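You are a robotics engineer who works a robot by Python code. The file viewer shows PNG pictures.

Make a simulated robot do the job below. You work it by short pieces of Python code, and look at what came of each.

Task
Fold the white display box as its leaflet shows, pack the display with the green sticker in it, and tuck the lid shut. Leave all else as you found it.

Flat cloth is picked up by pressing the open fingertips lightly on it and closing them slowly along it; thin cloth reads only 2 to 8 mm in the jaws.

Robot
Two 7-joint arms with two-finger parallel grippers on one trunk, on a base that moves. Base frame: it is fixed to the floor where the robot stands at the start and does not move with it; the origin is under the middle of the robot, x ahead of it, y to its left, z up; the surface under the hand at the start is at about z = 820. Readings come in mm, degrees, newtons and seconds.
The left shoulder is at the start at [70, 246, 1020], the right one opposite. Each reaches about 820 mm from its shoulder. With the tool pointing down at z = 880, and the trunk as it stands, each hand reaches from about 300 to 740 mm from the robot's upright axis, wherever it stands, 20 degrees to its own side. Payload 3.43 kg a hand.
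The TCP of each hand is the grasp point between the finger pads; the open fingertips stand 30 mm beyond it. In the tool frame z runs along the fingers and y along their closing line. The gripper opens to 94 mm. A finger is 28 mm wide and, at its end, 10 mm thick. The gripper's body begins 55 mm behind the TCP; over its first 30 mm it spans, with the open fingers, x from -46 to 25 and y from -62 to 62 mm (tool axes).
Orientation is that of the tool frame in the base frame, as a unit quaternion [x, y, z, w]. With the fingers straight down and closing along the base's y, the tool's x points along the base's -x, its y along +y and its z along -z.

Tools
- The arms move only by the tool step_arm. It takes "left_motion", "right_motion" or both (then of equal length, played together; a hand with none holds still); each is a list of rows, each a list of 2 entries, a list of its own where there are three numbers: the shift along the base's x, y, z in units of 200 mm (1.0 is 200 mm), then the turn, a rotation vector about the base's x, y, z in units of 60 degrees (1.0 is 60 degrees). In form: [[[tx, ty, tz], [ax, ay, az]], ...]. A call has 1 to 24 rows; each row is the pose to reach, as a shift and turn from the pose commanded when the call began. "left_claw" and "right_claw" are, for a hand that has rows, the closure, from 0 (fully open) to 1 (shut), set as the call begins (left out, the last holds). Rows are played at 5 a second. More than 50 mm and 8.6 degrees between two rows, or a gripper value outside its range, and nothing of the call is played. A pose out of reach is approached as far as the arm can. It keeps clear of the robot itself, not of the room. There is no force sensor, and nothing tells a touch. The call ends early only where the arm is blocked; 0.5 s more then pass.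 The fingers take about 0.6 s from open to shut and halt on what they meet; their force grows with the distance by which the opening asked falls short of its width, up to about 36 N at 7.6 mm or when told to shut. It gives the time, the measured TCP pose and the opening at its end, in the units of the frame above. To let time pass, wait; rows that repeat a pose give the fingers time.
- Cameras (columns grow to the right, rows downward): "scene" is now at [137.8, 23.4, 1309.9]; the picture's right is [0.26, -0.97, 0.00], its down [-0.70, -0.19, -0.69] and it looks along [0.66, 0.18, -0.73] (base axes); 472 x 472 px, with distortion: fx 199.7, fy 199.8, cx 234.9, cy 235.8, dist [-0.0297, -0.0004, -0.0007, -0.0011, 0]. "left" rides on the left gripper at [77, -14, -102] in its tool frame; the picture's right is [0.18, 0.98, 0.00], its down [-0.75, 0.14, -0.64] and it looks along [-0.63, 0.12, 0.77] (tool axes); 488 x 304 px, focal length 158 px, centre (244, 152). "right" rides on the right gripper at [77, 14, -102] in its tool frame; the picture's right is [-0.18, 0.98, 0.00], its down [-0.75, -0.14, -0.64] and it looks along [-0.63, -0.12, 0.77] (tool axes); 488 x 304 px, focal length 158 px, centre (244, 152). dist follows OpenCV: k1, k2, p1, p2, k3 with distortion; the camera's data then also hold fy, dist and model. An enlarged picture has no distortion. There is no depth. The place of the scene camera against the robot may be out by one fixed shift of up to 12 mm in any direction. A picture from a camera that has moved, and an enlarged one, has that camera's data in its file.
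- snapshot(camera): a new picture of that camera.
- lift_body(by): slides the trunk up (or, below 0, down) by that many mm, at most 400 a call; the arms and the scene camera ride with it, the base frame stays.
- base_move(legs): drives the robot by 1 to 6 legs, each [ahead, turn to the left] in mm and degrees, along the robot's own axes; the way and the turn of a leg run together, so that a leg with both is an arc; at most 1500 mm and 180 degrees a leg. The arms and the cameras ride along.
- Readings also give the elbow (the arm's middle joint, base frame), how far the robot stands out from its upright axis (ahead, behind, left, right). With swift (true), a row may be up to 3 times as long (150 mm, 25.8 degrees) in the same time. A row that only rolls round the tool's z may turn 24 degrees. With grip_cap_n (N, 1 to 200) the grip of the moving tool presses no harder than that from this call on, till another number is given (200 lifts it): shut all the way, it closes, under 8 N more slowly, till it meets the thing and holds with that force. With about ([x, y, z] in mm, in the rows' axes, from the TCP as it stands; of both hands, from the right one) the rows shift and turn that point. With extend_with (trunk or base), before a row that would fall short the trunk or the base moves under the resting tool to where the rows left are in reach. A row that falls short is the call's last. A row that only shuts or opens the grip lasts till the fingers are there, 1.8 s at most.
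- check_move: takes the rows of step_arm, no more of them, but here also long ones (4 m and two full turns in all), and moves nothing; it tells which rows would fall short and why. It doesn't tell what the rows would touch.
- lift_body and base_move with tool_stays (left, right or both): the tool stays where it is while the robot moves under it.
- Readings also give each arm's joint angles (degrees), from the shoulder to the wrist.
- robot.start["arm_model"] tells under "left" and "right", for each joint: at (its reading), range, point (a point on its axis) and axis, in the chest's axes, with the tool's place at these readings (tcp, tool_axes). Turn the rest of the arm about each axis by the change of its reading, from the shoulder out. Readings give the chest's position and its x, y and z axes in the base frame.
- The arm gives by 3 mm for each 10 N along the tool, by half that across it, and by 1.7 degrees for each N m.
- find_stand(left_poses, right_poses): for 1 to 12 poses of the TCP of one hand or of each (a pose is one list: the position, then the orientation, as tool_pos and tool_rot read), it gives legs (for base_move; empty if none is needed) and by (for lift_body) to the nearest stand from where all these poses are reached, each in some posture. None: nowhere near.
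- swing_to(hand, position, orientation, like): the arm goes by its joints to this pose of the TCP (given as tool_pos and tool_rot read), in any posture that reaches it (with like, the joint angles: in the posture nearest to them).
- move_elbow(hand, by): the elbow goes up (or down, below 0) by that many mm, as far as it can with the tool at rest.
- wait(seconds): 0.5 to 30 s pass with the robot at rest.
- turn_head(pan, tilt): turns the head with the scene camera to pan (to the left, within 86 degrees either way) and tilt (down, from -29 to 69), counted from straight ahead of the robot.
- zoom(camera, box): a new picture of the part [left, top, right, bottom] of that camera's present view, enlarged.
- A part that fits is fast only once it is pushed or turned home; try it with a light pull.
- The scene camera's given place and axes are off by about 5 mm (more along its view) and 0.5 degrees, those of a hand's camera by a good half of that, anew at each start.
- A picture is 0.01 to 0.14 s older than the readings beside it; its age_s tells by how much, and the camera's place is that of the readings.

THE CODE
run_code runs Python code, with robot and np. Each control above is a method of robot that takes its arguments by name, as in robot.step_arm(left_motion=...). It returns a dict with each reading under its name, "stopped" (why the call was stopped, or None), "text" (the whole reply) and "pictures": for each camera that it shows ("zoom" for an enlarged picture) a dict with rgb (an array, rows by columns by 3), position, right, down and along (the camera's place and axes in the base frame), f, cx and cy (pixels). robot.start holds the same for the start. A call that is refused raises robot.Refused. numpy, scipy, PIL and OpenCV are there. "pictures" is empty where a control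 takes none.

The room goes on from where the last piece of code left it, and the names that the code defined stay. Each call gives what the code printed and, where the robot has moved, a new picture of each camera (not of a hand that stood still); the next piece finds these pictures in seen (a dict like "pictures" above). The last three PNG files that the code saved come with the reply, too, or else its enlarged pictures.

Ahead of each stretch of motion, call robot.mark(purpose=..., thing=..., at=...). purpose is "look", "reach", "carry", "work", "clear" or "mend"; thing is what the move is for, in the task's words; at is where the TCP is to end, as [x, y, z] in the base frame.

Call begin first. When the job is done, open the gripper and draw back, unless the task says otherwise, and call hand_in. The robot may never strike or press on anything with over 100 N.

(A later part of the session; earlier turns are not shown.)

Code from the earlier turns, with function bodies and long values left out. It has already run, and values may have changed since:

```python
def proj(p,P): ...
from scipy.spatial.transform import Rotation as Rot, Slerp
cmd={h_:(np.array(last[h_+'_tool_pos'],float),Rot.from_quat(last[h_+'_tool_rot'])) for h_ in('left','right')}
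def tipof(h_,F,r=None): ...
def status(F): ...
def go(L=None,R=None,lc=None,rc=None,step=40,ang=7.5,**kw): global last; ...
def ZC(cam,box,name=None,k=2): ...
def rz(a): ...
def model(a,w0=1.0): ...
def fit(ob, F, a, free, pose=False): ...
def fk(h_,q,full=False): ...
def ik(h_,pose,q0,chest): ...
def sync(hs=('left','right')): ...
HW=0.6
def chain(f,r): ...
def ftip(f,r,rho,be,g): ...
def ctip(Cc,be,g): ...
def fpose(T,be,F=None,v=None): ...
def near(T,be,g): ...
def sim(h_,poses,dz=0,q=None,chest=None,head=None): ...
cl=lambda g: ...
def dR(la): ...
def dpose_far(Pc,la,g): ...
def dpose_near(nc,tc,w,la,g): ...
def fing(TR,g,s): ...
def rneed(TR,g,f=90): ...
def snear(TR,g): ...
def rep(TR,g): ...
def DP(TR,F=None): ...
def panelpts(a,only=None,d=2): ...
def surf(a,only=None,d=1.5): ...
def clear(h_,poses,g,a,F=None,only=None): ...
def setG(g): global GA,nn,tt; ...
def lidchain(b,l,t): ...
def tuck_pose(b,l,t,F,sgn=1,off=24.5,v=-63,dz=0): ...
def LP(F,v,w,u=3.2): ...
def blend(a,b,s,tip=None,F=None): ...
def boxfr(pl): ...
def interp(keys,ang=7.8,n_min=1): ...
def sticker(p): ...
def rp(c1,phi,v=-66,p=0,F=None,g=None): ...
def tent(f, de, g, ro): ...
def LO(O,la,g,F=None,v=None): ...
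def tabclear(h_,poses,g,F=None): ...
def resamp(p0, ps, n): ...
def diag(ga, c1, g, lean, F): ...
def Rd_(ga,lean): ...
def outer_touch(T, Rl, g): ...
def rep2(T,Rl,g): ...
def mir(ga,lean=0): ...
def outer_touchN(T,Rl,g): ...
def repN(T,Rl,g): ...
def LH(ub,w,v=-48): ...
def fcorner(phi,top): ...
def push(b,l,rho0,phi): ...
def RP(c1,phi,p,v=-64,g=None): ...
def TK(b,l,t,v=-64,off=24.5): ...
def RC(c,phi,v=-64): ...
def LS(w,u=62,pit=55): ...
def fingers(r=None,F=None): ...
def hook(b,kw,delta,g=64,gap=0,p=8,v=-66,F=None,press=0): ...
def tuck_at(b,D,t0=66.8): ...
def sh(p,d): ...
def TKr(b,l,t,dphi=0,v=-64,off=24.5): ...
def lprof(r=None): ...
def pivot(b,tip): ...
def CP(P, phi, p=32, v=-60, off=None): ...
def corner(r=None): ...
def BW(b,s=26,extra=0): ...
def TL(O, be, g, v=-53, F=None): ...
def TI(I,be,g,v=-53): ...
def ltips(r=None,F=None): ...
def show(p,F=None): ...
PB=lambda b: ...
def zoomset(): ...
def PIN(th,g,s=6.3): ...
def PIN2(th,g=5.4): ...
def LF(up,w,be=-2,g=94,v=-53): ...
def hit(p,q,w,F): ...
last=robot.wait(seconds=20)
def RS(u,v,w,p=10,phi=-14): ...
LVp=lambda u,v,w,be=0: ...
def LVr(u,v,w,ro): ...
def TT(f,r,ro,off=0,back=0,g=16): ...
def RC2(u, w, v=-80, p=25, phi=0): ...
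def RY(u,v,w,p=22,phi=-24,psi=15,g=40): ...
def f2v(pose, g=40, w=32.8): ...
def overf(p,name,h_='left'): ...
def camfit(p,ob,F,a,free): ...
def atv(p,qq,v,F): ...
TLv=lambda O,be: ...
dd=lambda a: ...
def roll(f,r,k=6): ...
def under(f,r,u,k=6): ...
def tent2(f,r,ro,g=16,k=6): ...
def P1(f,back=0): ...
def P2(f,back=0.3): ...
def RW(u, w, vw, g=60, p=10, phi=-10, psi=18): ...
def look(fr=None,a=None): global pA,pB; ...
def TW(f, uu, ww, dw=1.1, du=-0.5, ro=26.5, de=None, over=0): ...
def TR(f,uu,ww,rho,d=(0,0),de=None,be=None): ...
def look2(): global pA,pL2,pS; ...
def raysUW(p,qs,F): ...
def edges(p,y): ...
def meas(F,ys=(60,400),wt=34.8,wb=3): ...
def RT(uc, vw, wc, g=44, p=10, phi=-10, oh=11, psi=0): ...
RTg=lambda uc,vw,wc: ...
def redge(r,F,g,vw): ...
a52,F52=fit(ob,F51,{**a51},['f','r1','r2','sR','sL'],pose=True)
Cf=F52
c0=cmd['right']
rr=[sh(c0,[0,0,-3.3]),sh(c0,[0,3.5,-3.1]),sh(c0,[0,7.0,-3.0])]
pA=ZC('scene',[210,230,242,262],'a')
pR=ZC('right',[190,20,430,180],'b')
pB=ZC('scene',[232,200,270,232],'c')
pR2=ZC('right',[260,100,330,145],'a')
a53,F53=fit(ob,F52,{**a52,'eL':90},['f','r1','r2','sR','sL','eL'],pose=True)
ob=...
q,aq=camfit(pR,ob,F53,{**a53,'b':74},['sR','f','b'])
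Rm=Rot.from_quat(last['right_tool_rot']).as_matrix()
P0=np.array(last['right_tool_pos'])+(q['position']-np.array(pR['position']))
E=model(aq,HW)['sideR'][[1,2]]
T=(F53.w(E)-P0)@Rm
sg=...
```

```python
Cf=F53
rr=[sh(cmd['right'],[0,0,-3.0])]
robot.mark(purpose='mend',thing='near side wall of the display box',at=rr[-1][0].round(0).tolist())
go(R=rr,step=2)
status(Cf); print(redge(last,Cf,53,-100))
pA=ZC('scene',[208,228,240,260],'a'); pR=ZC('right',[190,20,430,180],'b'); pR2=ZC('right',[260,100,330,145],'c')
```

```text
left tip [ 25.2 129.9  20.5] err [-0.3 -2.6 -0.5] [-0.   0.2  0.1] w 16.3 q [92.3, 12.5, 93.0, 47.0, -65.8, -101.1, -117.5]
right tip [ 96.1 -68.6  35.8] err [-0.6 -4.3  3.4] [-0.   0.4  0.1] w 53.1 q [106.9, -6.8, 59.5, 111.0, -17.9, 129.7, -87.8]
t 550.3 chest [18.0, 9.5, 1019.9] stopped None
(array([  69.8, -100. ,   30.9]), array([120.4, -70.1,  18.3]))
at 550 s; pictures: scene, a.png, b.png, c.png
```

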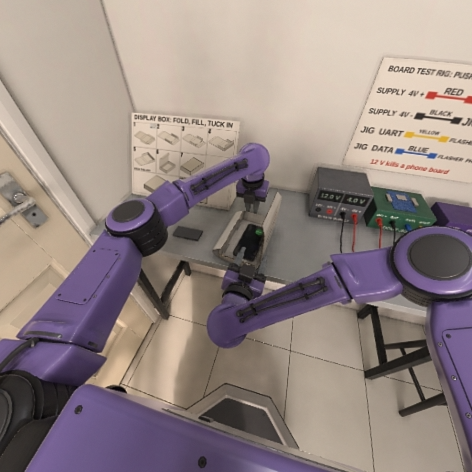

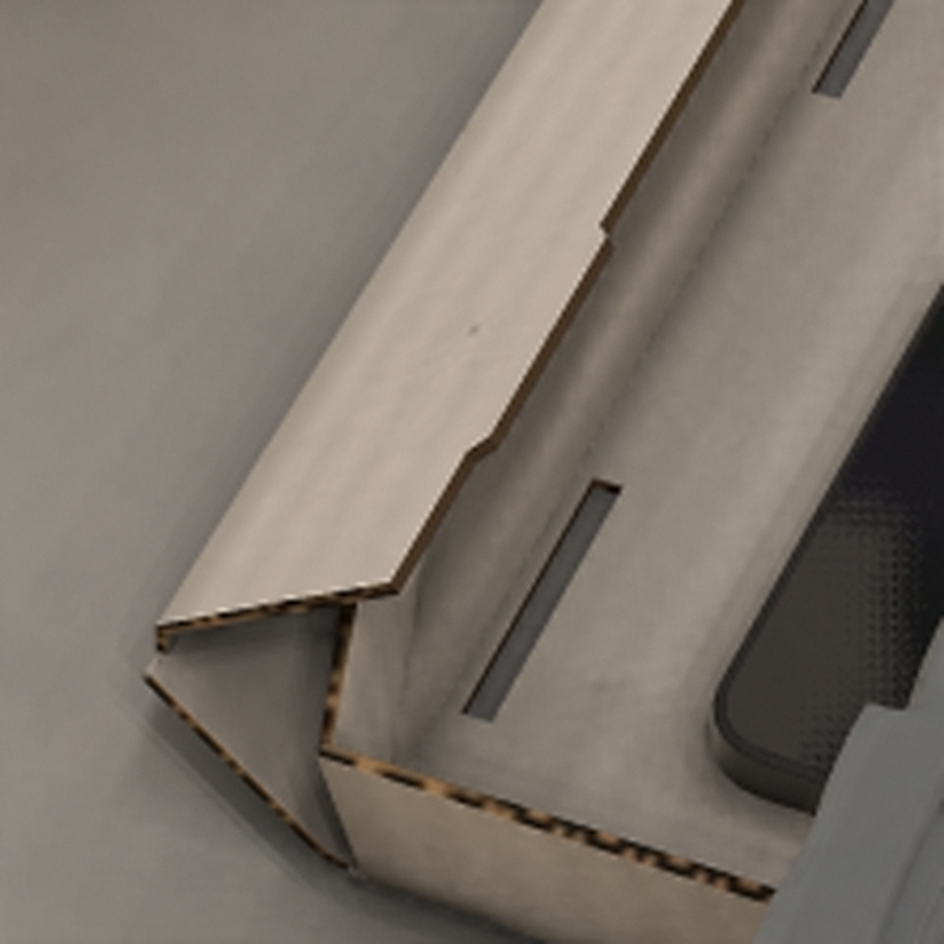

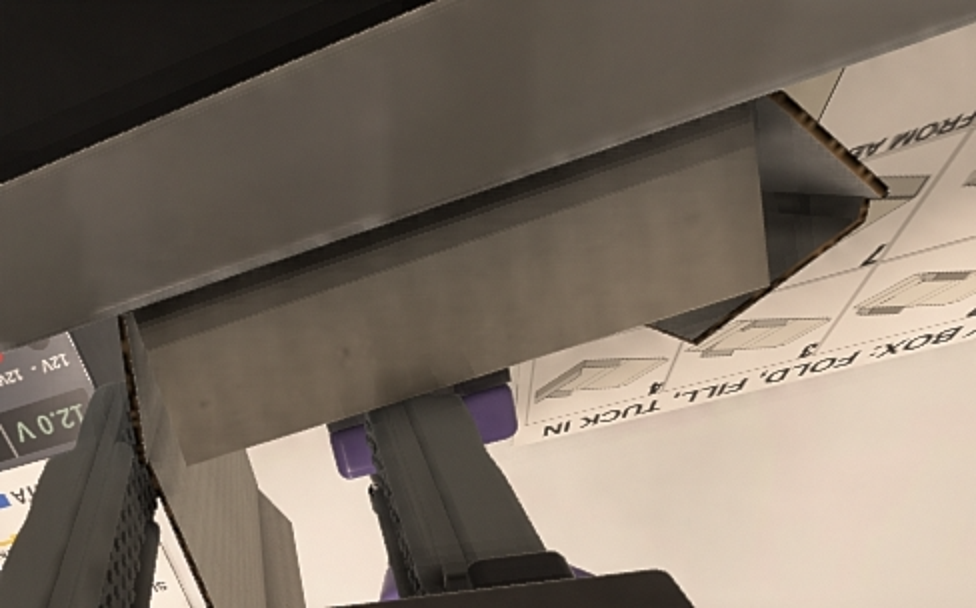

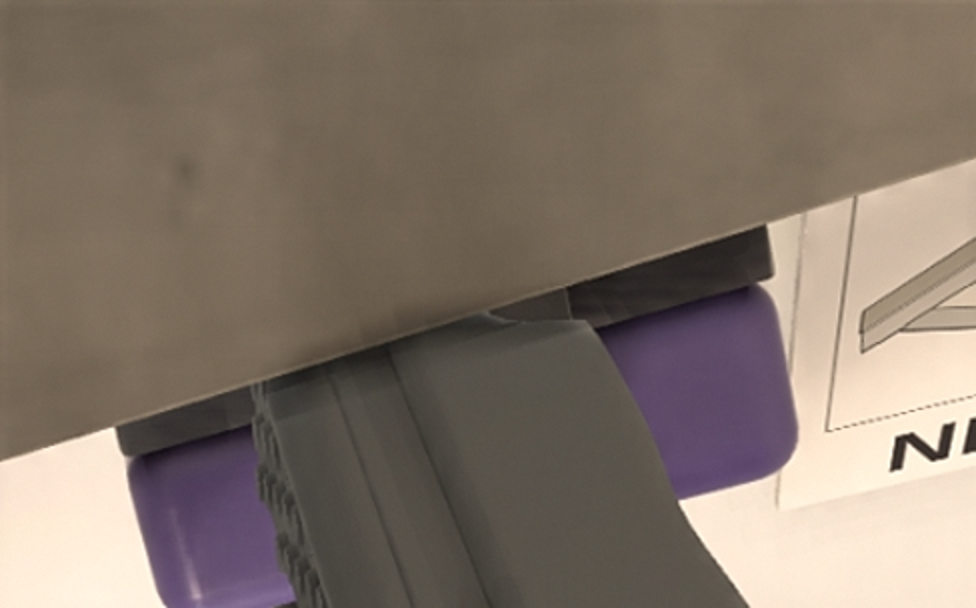

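```python
c0=cmd['right']
rr=[sh(c0,[0,4.5,0.3]),sh(c0,[0,8.5,0.4])]
robot.mark(purpose='mend',thing='near side wall of the display box',at=rr[-1][0].round(0).tolist())
go(R=rr,step=2.3)
status(Cf); print(redge(last,Cf,53,-94))
pA=ZC('scene',[208,228,240,260],'a'); pR=ZC('right',[190,20,430,180],'b'); pB=ZC('scene',[232,200,270,232],'c')
```

```text
left tip [ 25.1 129.8  20.4] err [-0.5 -2.7 -0.6] [-0.   0.2  0.1] w 16.3 q [92.3, 12.5, 93.0, 47.0, -65.8, -101.1, -117.5]
right tip [ 96.7 -58.6  36.9] err [ 0.1 -2.8  4.1] [0.1 0.6 0.3] w 53.5 q [106.4, -5.8, 59.5, 110.2, -18.0, 127.9, -87.5]
t 551.6 chest [18.0, 9.6, 1019.8] stopped None
(array([ 70.7, -94. ,  32.8]), array([120.9, -60. ,  19.4]))
at 552 s; pictures: scene, right, a.png, b.png, c.png
```

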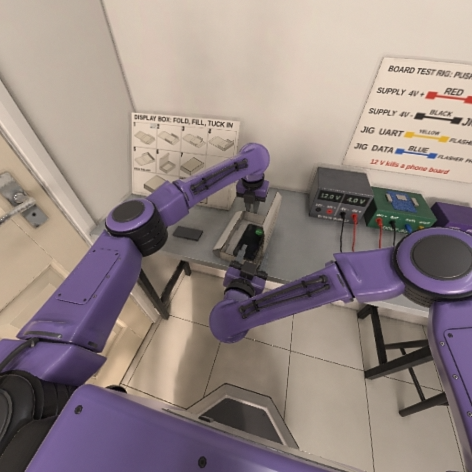

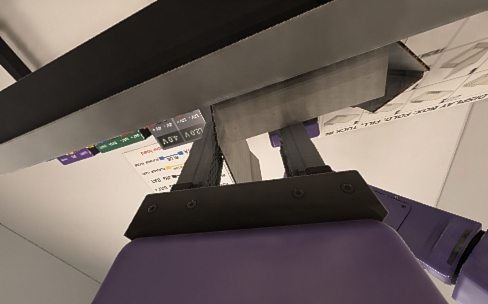

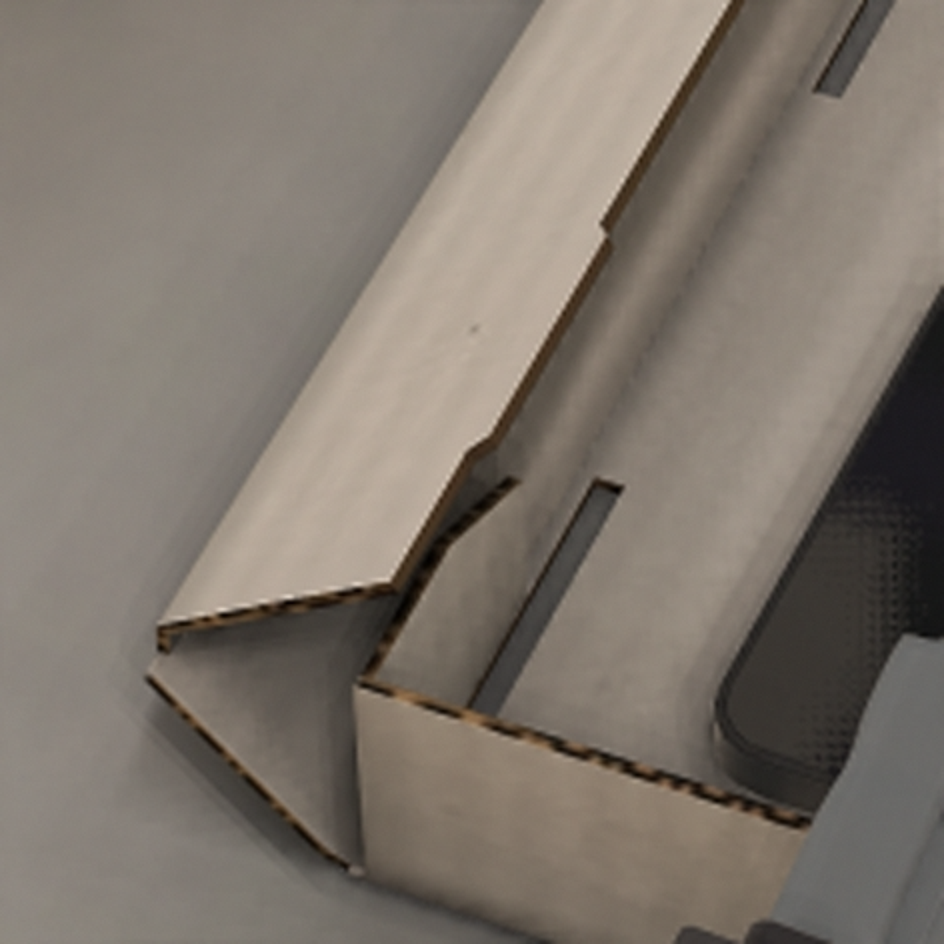

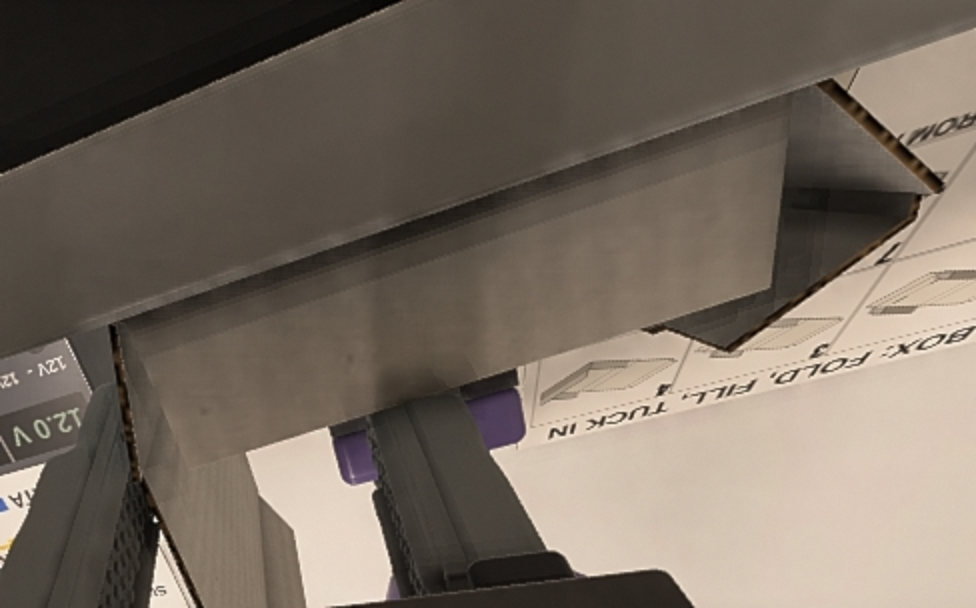

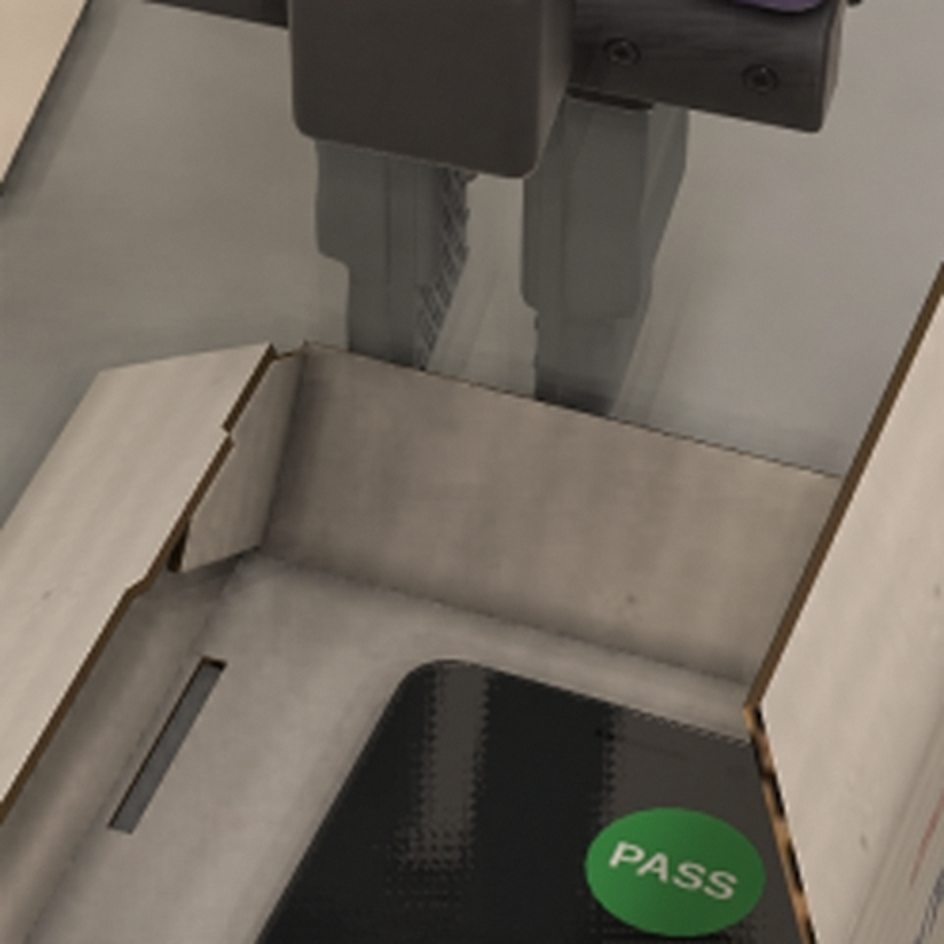

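```python
robot.mark(purpose='mend',thing='rear wall of the display box',at=cmd['right'][0].round(0).tolist())
go(R=[cmd['right']],rc=cl(46))
status(Cf); print(redge(last,Cf,46,-94))
pA=ZC('scene',[208,228,240,260],'a'); pR=ZC('right',[190,20,430,180],'b'); pB=ZC('scene',[232,200,270,232],'c')
```

```text
left tip [ 25.1 129.8  20.5] err [-0.5 -2.7 -0.5] [-0.   0.2  0.1] w 16.3 q [92.3, 12.5, 93.0, 47.0, -65.8, -101.1, -117.5]
right tip [ 96.5 -58.4  37.1] err [-0.  -2.6  4.4] [-0.2  0.7  0.4] w 46.0 q [106.2, -5.4, 59.8, 110.4, -17.9, 127.5, -87.4]
t 552.1 chest [17.9, 9.6, 1019.8] stopped None
(array([ 74.1, -94. ,  32.7]), array([117.3, -60. ,  20. ]))
at 552 s; pictures: scene, right, a.png, b.png, c.png
```

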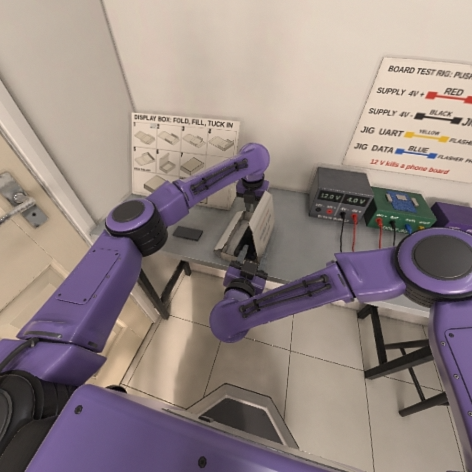

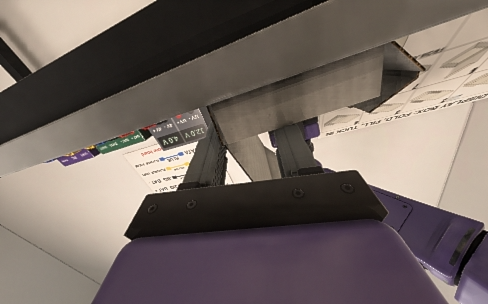

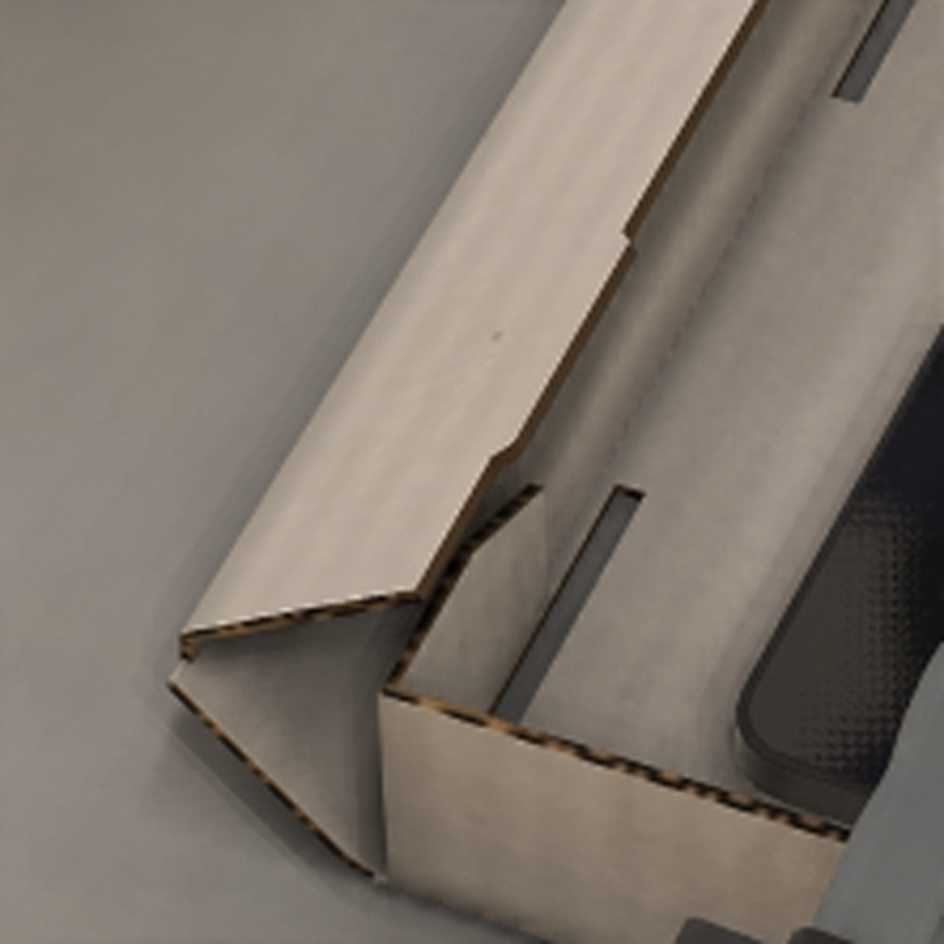

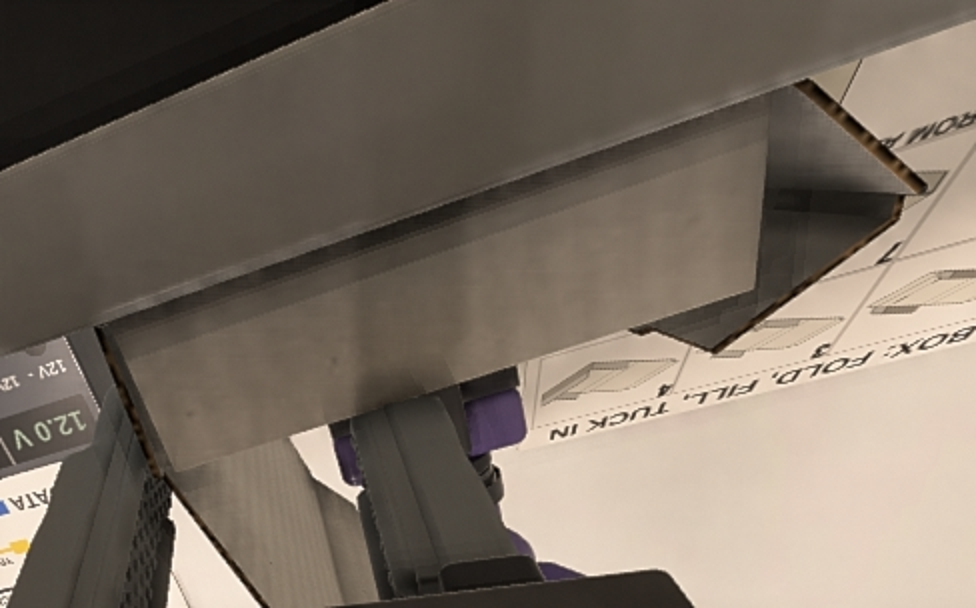

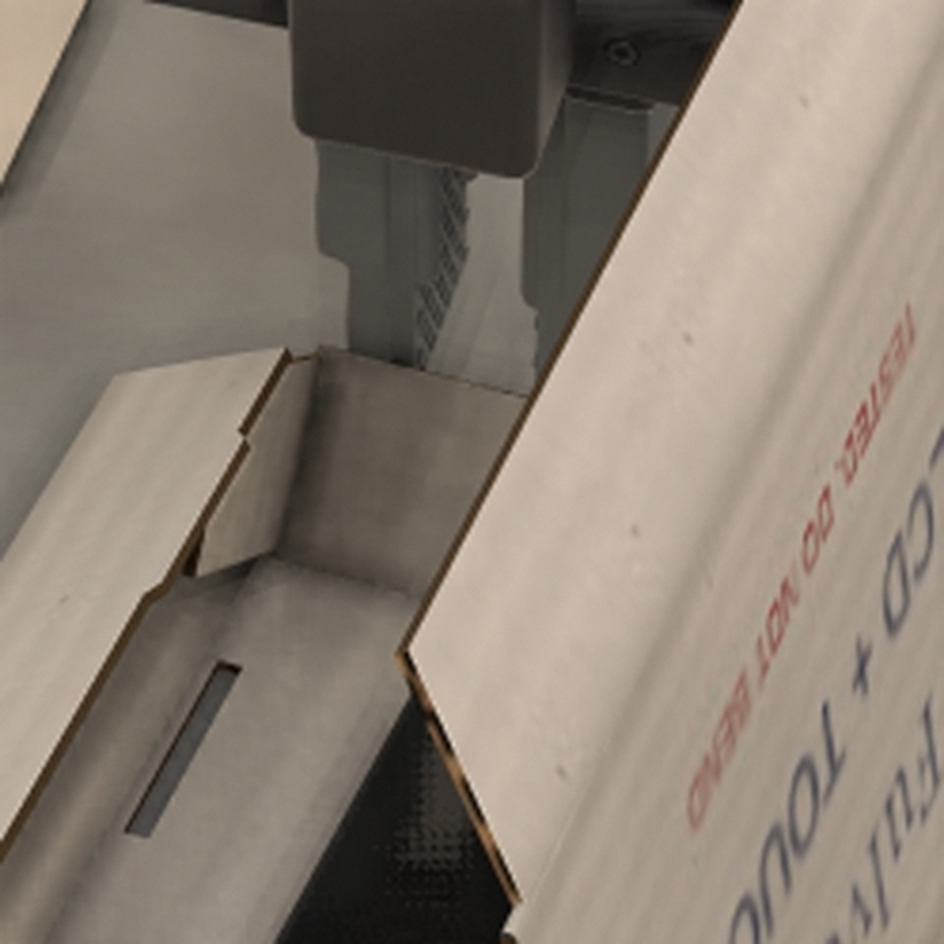

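```python
ob=[(pA,'front',0,(378,878)),(pA,'front',1,(172,684)),(pA,'inner',0,(183,638)),(pA,'inner',1,(420,596)),(pA,'sideR',1,(384,691)),
    (pA,'slotR',0,(617,486)),(pA,'slotR',1,(646,493)),(pA,'slotL',0,(832,95)),(pA,'slotL',1,(858,101)),
    (pB,'inner',11,(114,378)),(pB,'inner',10,(289,351)),(pB,'sideL',1,(320,348)),(pB,'slotL',3,(217,662)),(pB,'slotL',2,(242,666)),(pB,'slotL',0,(124,833)),(pB,'slotL',1,(147,837)),(pB,'earL',1,(191,574))]
a54,F54=fit(ob,F53,{**a53},['f','r1','r2','sR','sL','eL'],pose=True)
Cf=F54; print(tipof('left',Cf).round(1))
wl=[]
for s_ in (58,68,78,86,92):
    vt=93.5+32.2*np.cos(np.radians(s_))+0.7; wt=1+32.2*np.sin(np.radians(s_))
    wl.append(LVr(24,vt+13.4+2.5,wt-7.0,12))
print([Cf.l(p[0]+30*p[1].as_matrix()[:,2]).round(1).tolist() for p in wl])
robot.mark(purpose='mend',thing='far side wall of the display box',at=wl[-1][0].round(0).tolist())
go(L=wl,step=4,ang=3)
status(Cf)
pA=ZC('scene',[208,228,240,260],'a'); pL=ZC('left',[185,85,335,195],'b'); pB=ZC('scene',[232,200,270,232],'c')
```

```text
{'f': 47.5, 'r1': 55.7, 'r2': 47.4, 'sR': 90.9, 'sL': 56.6, 'eL': 90.7, 'du': 2.7, 'dv': -0.1, 'dth': 0.3} res mm [-0.4, 0.4, -0.4, -0.5, 0.3, -0.1, 0.2, 0.1, -0.7, -0.4, 0.2, 0.5, 0.1, 0.7, 0.3, 0.1, 0.4, 0.3, -0.1, -0.3, -0.3, -0.0, -0.9, -1.4, 0.3, -0.0, 0.1, 0.3, 0.3, -0.2, 0.5, 0.2, 0.0, -0.1]
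[ 23.1 129.8  20.5]
[[24.0, 127.2, 21.3], [24.0, 122.2, 23.9], [24.0, 116.8, 25.5], [24.0, 112.3, 26.1], [24.0, 109.0, 26.2]]
left tip [ 22.7 107.3  24.5] err [-1.2 -1.7 -1.7] [ 0.2  0.2 -0.2] w 16.3 q [92.9, 18.7, 93.2, 58.5, -64.9, -102.3, -115.0]
right tip [ 94.4 -60.2  36.1] err [ 0.7 -4.   3.4] [-0.3  0.8  0.2] w 45.9 q [106.9, -5.4, 60.1, 110.7, -17.6, 128.1, -87.7]
t 554.5 chest [17.2, 10.3, 1015.6] stopped None
at 555 s; pictures: scene, left, a.png, b.png, c.png
```

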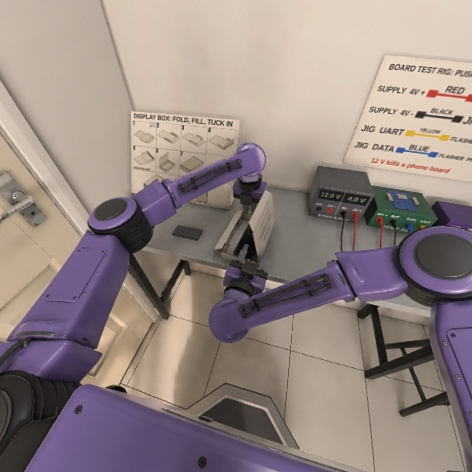

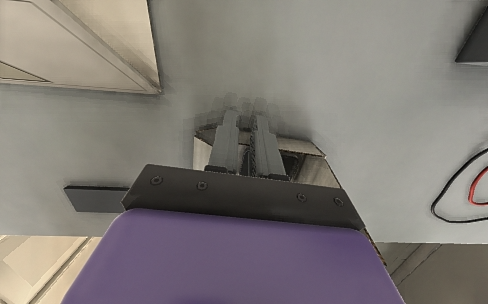

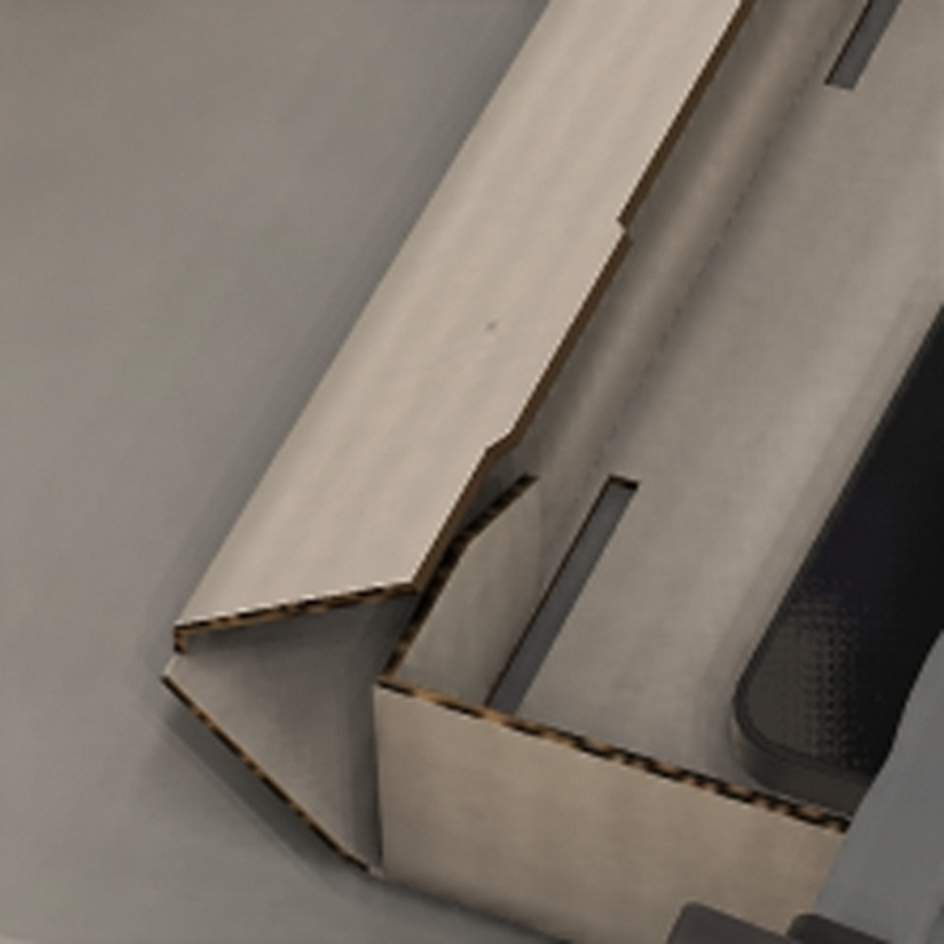

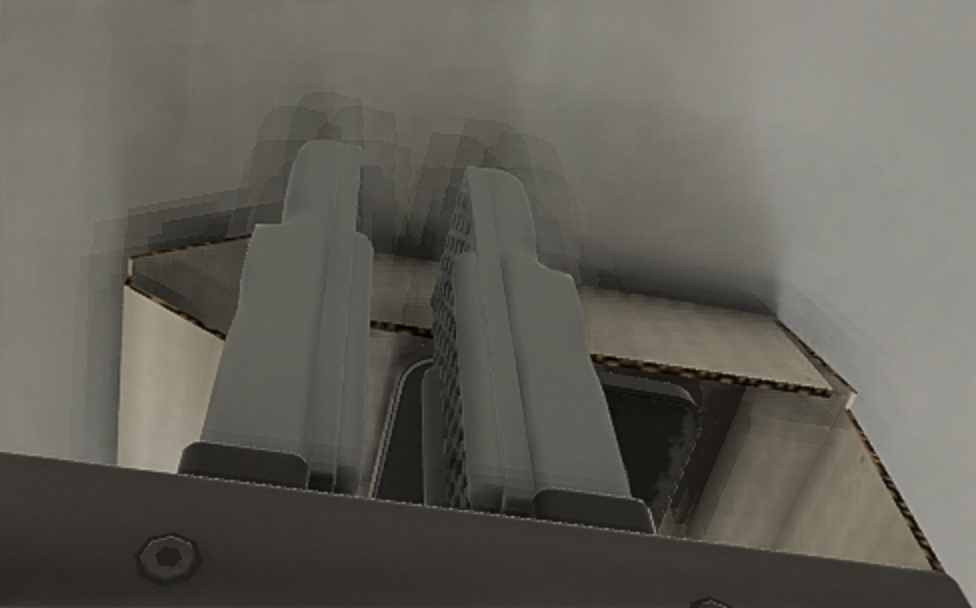

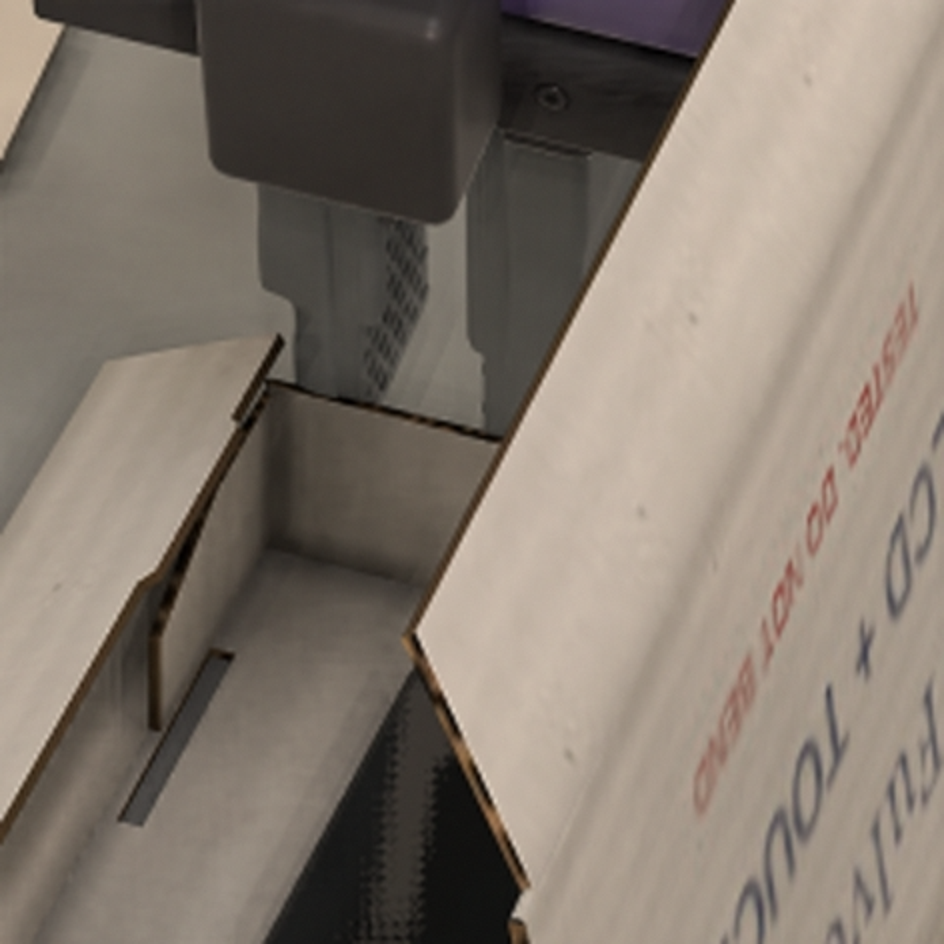

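```python
ob=[(pA,'front',0,(372,873)),(pA,'front',1,(165,678)),(pA,'inner',0,(176,630)),(pA,'inner',1,(416,585)),(pA,'sideR',1,(379,684)),
    (pA,'slotR',0,(611,476)),(pA,'slotR',1,(640,483)),(pA,'slotL',0,(825,83)),(pA,'slotL',1,(851,89)),
    (pB,'inner',11,(105,362)),(pB,'inner',10,(281,337)),(pB,'sideL',1,(267,383)),(pB,'slotL',3,(211,649)),(pB,'slotL',2,(237,653)),(pB,'slotL',0,(118,821)),(pB,'slotL',1,(141,825)),(pB,'earL',1,(154,727)),(pB,'earL',2,(156,636))]
a55,F55=fit(ob,F54,{**a54,'sL':90},['f','r1','r2','sR','sL','eL'],pose=True)
ob=[('sideL',2,(832,394)),('back',3,(777,320)),('back',2,(854,394)),('front',2,(132,258))]
q,aq=camfit(pL,ob,F55,{**a55,'b':88},['sL','b'])
```

```text
{'f': 47.5, 'r1': 54.1, 'r2': 49.1, 'sR': 90.4, 'sL': 93.5, 'eL': 89.6, 'du': 0.1, 'dv': -1.7, 'dth': 0.4} res mm [-0.1, 0.2, -0.3, -0.7, 0.3, -0.1, 0.2, 0.2, -0.8, -0.4, 0.3, 0.5, 0.3, 0.6, 0.3, -0.0, 0.5, 0.1, -0.1, -0.0, -0.3, -0.2, -1.0, -0.7, 0.2, -0.0, -0.1, 0.3, 0.3, -0.1, 0.5, 0.2, 0.2, 0.2, -0.2, -0.1]
{'sL': 92.4, 'b': 87.2, 'cu': -1.3, 'cv': -1.7, 'cw': -0.1} [0.7, 0.4, -0.8, -0.6, 0.1, -0.6, -0.0, 0.8]
at 555 s; pictures: none, as the robot has not moved
```

```python
Cf=F55
robot.mark(purpose='mend',thing='rear wall against the side walls',at=cmd['right'][0].round(0).tolist())
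go(R=[cmd['right']],rc=cl(41),grip_cap_n=9)
status(Cf)
w=sh(cmd['left'],[0,9,2])
robot.mark(purpose='clear',thing='far side wall of the display box',at=w[0].round(0).tolist())
go(L=[w],step=5)
status(Cf)
pR=ZC('right',[190,20,430,180],'a'); pL=ZC('left',[185,85,335,195],'b'); pB=ZC('scene',[232,200,270,232],'c')
```

```text
left tip [ 23.3 108.4  24.5] err [-1.2 -2.2 -1.7] [ 0.2  0.2 -0.2] w 16.3 q [92.9, 18.7, 93.2, 58.5, -64.9, -102.3, -115.0]
right tip [ 94.  -58.6  36.4] err [ 0.6 -3.7  3.5] [0.2 0.7 0.1] w 43.5 q [106.9, -5.5, 59.9, 110.7, -17.7, 128.1, -87.7]
t 555.1 chest [17.1, 10.3, 1015.6] stopped None
left tip [ 25.2 118.   27.1] err [ 0.8 -1.7 -1.1] [ 0.2  0.3 -0.1] w 16.3 q [93.1, 16.4, 93.3, 54.2, -64.5, -102.4, -117.0]
right tip [ 94.1 -58.   36.5] err [ 0.8 -3.   3.8] [-0.3  0.4  0.3] w 42.2 q [106.9, -5.3, 60.1, 110.6, -17.4, 127.7, -88.0]
t 556.8 chest [16.8, 10.2, 1015.6] stopped None
at 557 s; pictures: scene, right, left, a.png, b.png, c.png
```

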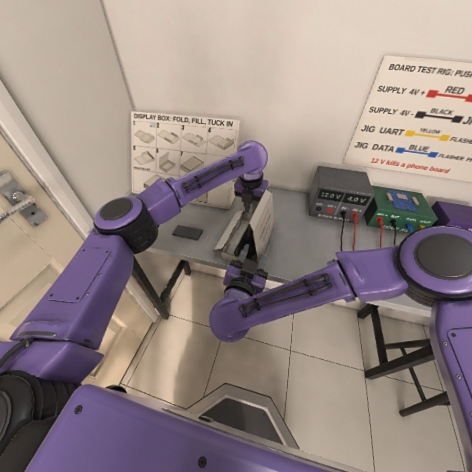

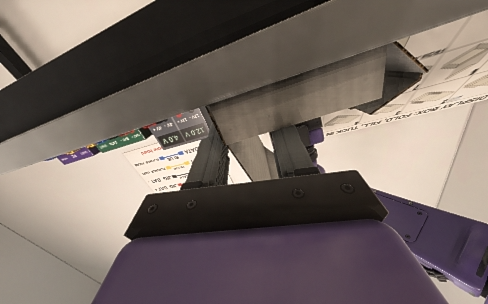

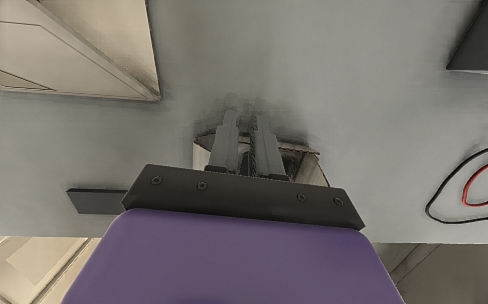

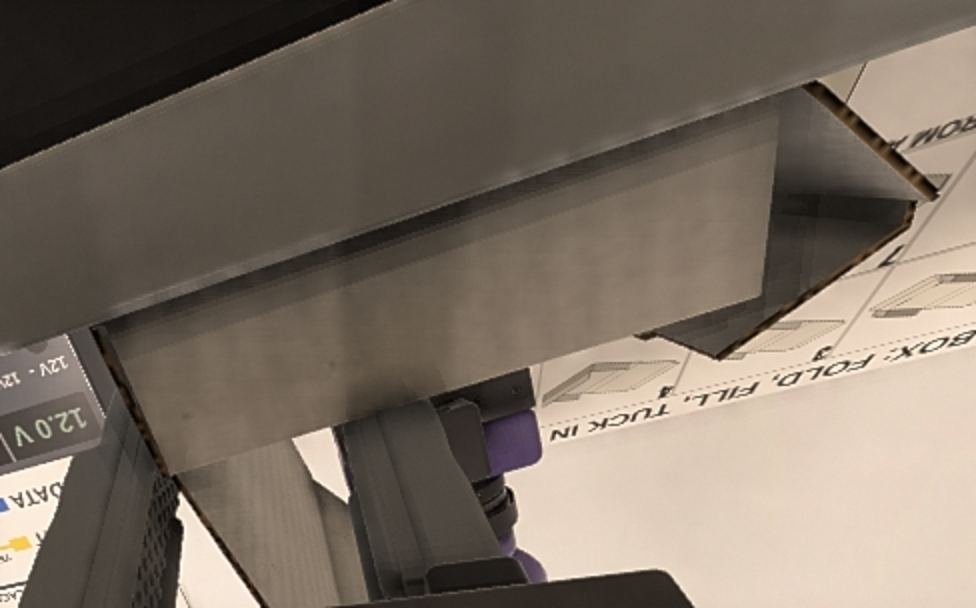

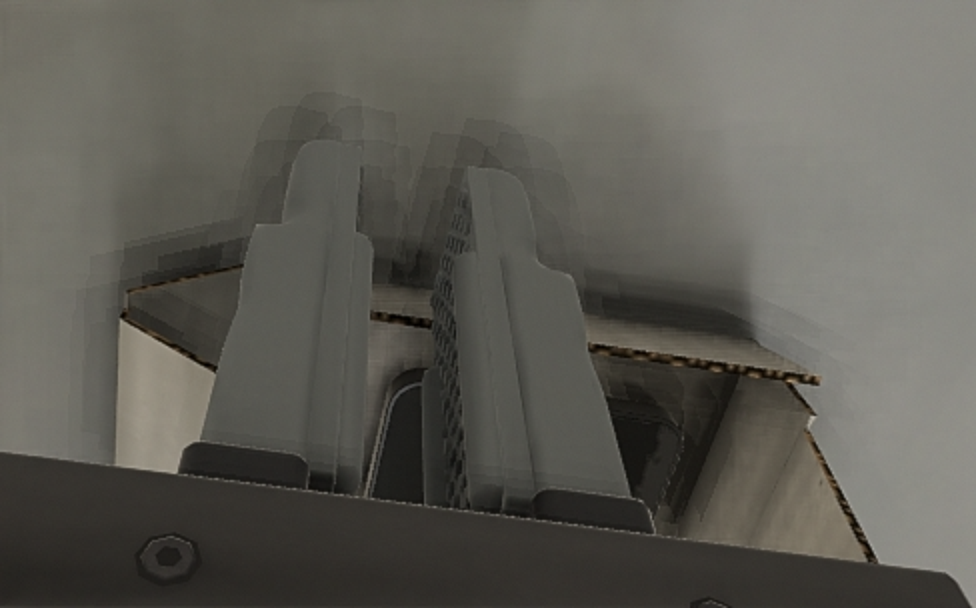

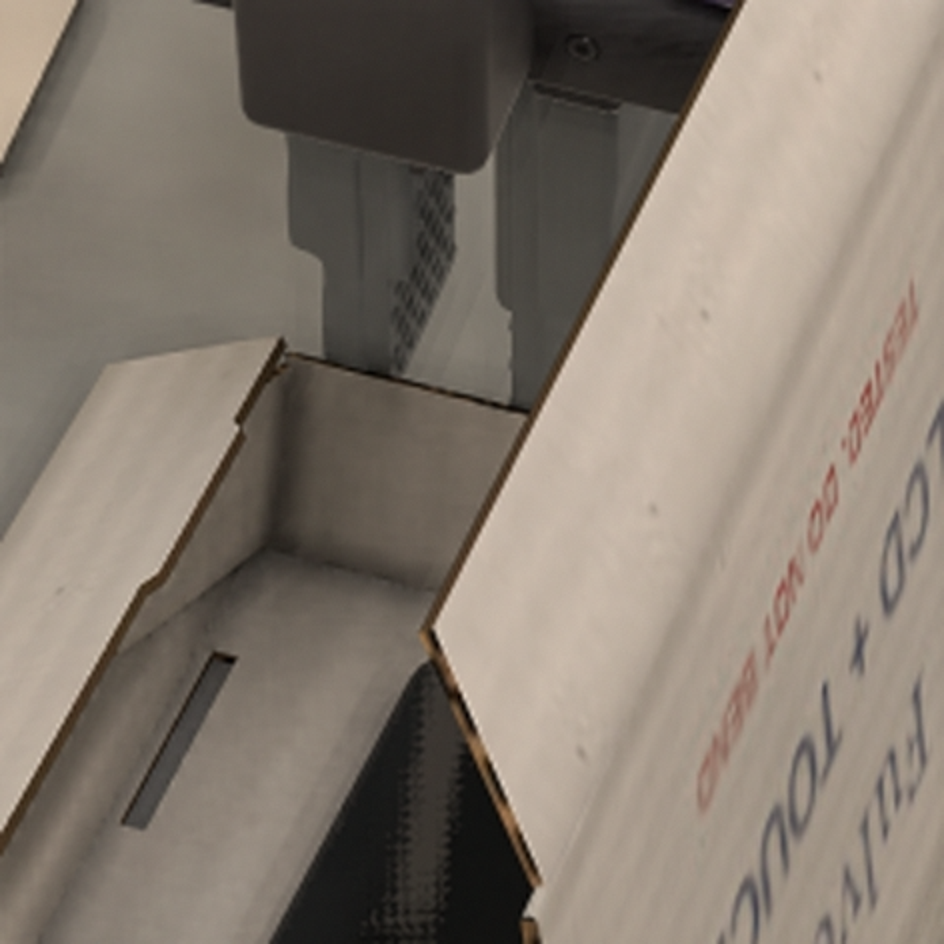

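```python
wl=[LVr(24,114,25.8,12),LVr(24,109.6,26.0,12)]
robot.mark(purpose='mend',thing='far side wall of the display box',at=wl[-1][0].round(0).tolist())
go(R=[sh(cmd['right'],[0,-2.6,0])],rc=cl(45.5),step=3)
go(L=wl,step=4,ang=3)
status(Cf)
pA=ZC('scene',[208,228,240,260],'a'); pL=ZC('left',[185,85,335,195],'b'); pB=ZC('scene',[232,200,270,232],'c'); pR=ZC('right',[190,20,430,180])
```

```text
left tip [ 24.1 108.9  25.2] err [ 0.2 -0.9 -0.8] [0.3 0.2 0.1] w 16.3 q [93.3, 19.0, 92.5, 59.2, -64.5, -101.9, -114.4]
right tip [ 93.8 -60.6  36.6] err [ 0.5 -3.   3.9] [-0.3  0.9  0.1] w 45.5 q [107.0, -5.5, 60.0, 110.9, -17.6, 128.2, -87.6]
t 558.7 chest [17.2, 10.2, 1015.6] stopped None
at 559 s; pictures: scene, right, left, a.png, b.png, c.png
```

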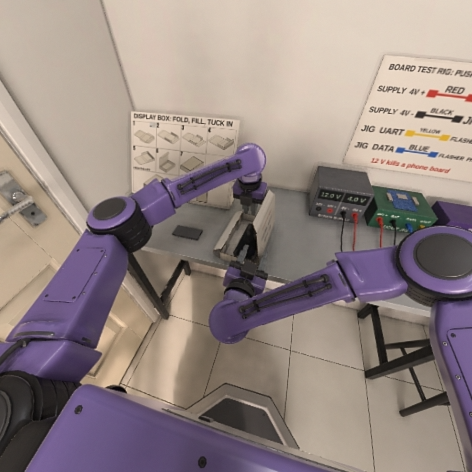

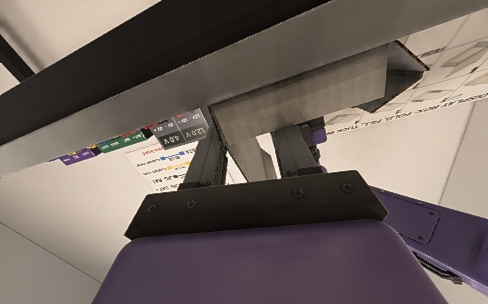

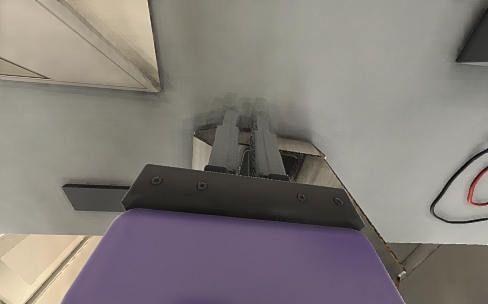

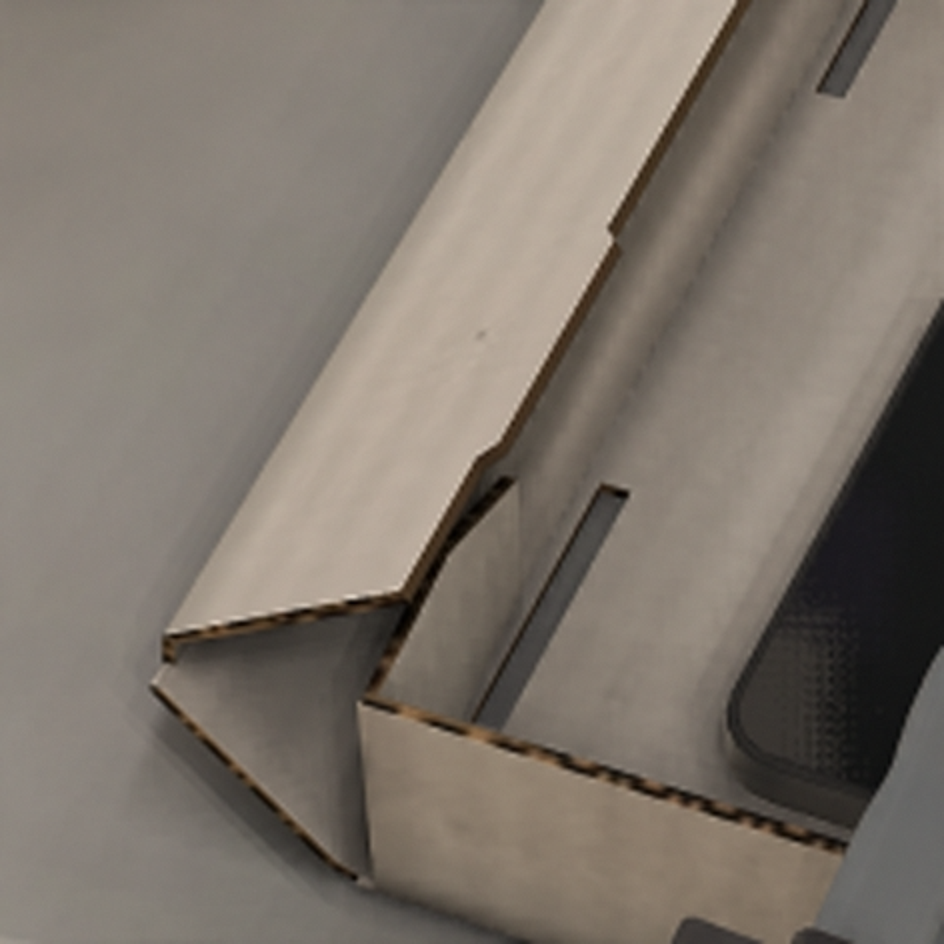

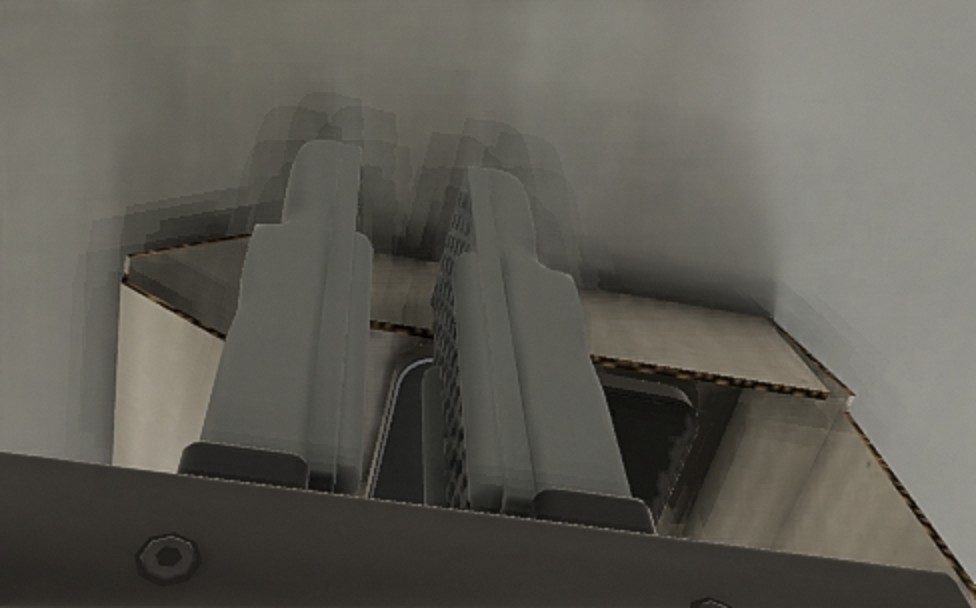

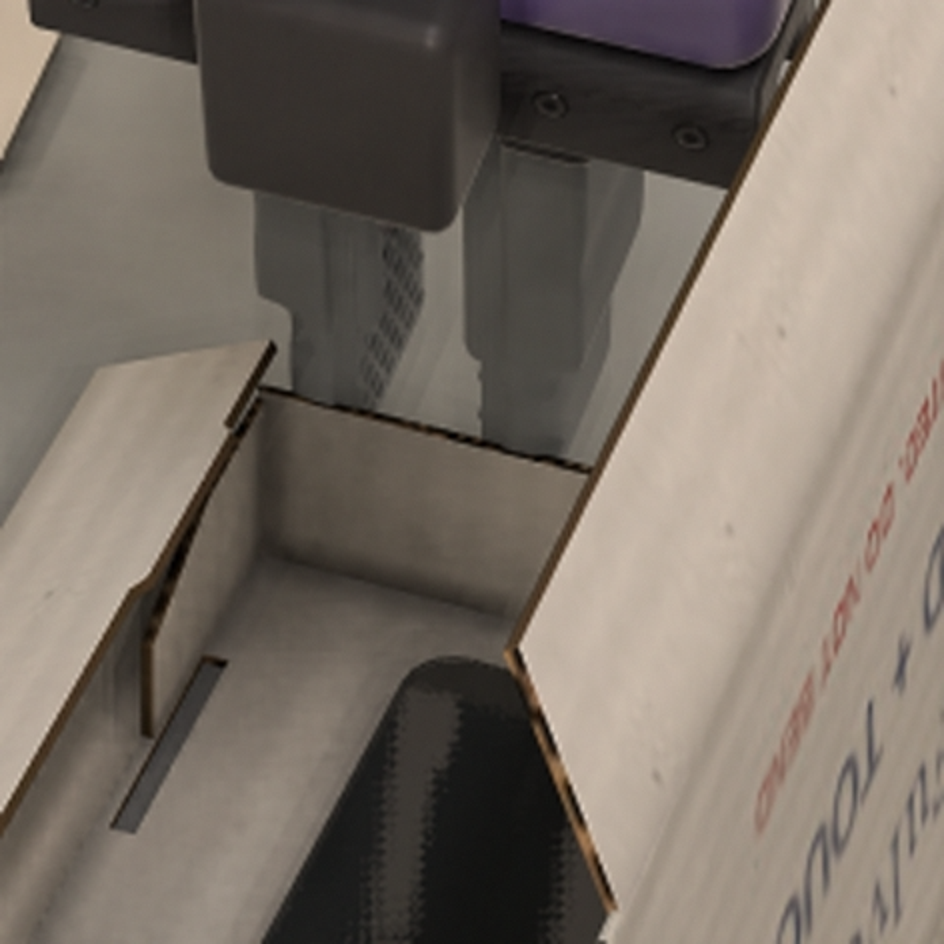

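```python
ob=[(pA,'front',0,(360,881)),(pA,'front',1,(153,686)),(pA,'inner',0,(165,638)),(pA,'inner',1,(405,596)),(pA,'sideR',1,(364,701)),
    (pA,'slotR',0,(602,485)),(pA,'slotR',1,(631,492)),(pA,'slotL',0,(817,91)),(pA,'slotL',1,(843,97)),
    (pB,'inner',11,(98,369)),(pB,'inner',10,(274,343)),(pB,'sideL',1,(259,389)),(pB,'slotL',3,(203,657)),(pB,'slotL',2,(229,661)),(pB,'slotL',0,(110,828)),(pB,'slotL',1,(133,832)),(pB,'earL',1,(147,735)),(pB,'earL',2,(148,644))]
a56,F56=fit(ob,F55,{**a55},['f','r1','r2','sR','sL','eL'],pose=True)
pR2=ZC('right',[200,90,250,145],'a'); pS=ZC('scene',[246,256,268,278],'b'); pL2=ZC('left',[300,135,340,170],'c')
```

```text
{'f': 47.6, 'r1': 54.3, 'r2': 49.0, 'sR': 88.7, 'sL': 93.7, 'eL': 89.6, 'du': -0.5, 'dv': -1.6, 'dth': -0.0} res mm [-0.1, 0.4, -0.3, -0.5, 0.2, 0.0, 0.2, 0.2, -0.8, -0.4, 0.2, 0.4, 0.1, 0.6, 0.2, -0.0, 0.4, 0.1, -0.1, -0.2, -0.2, -0.1, -1.0, -0.5, 0.3, -0.2, -0.0, 0.1, 0.4, -0.2, 0.5, 0.2, 0.2, 0.1, -0.2, -0.1]
at 559 s; pictures: a.png, b.png, c.png
```

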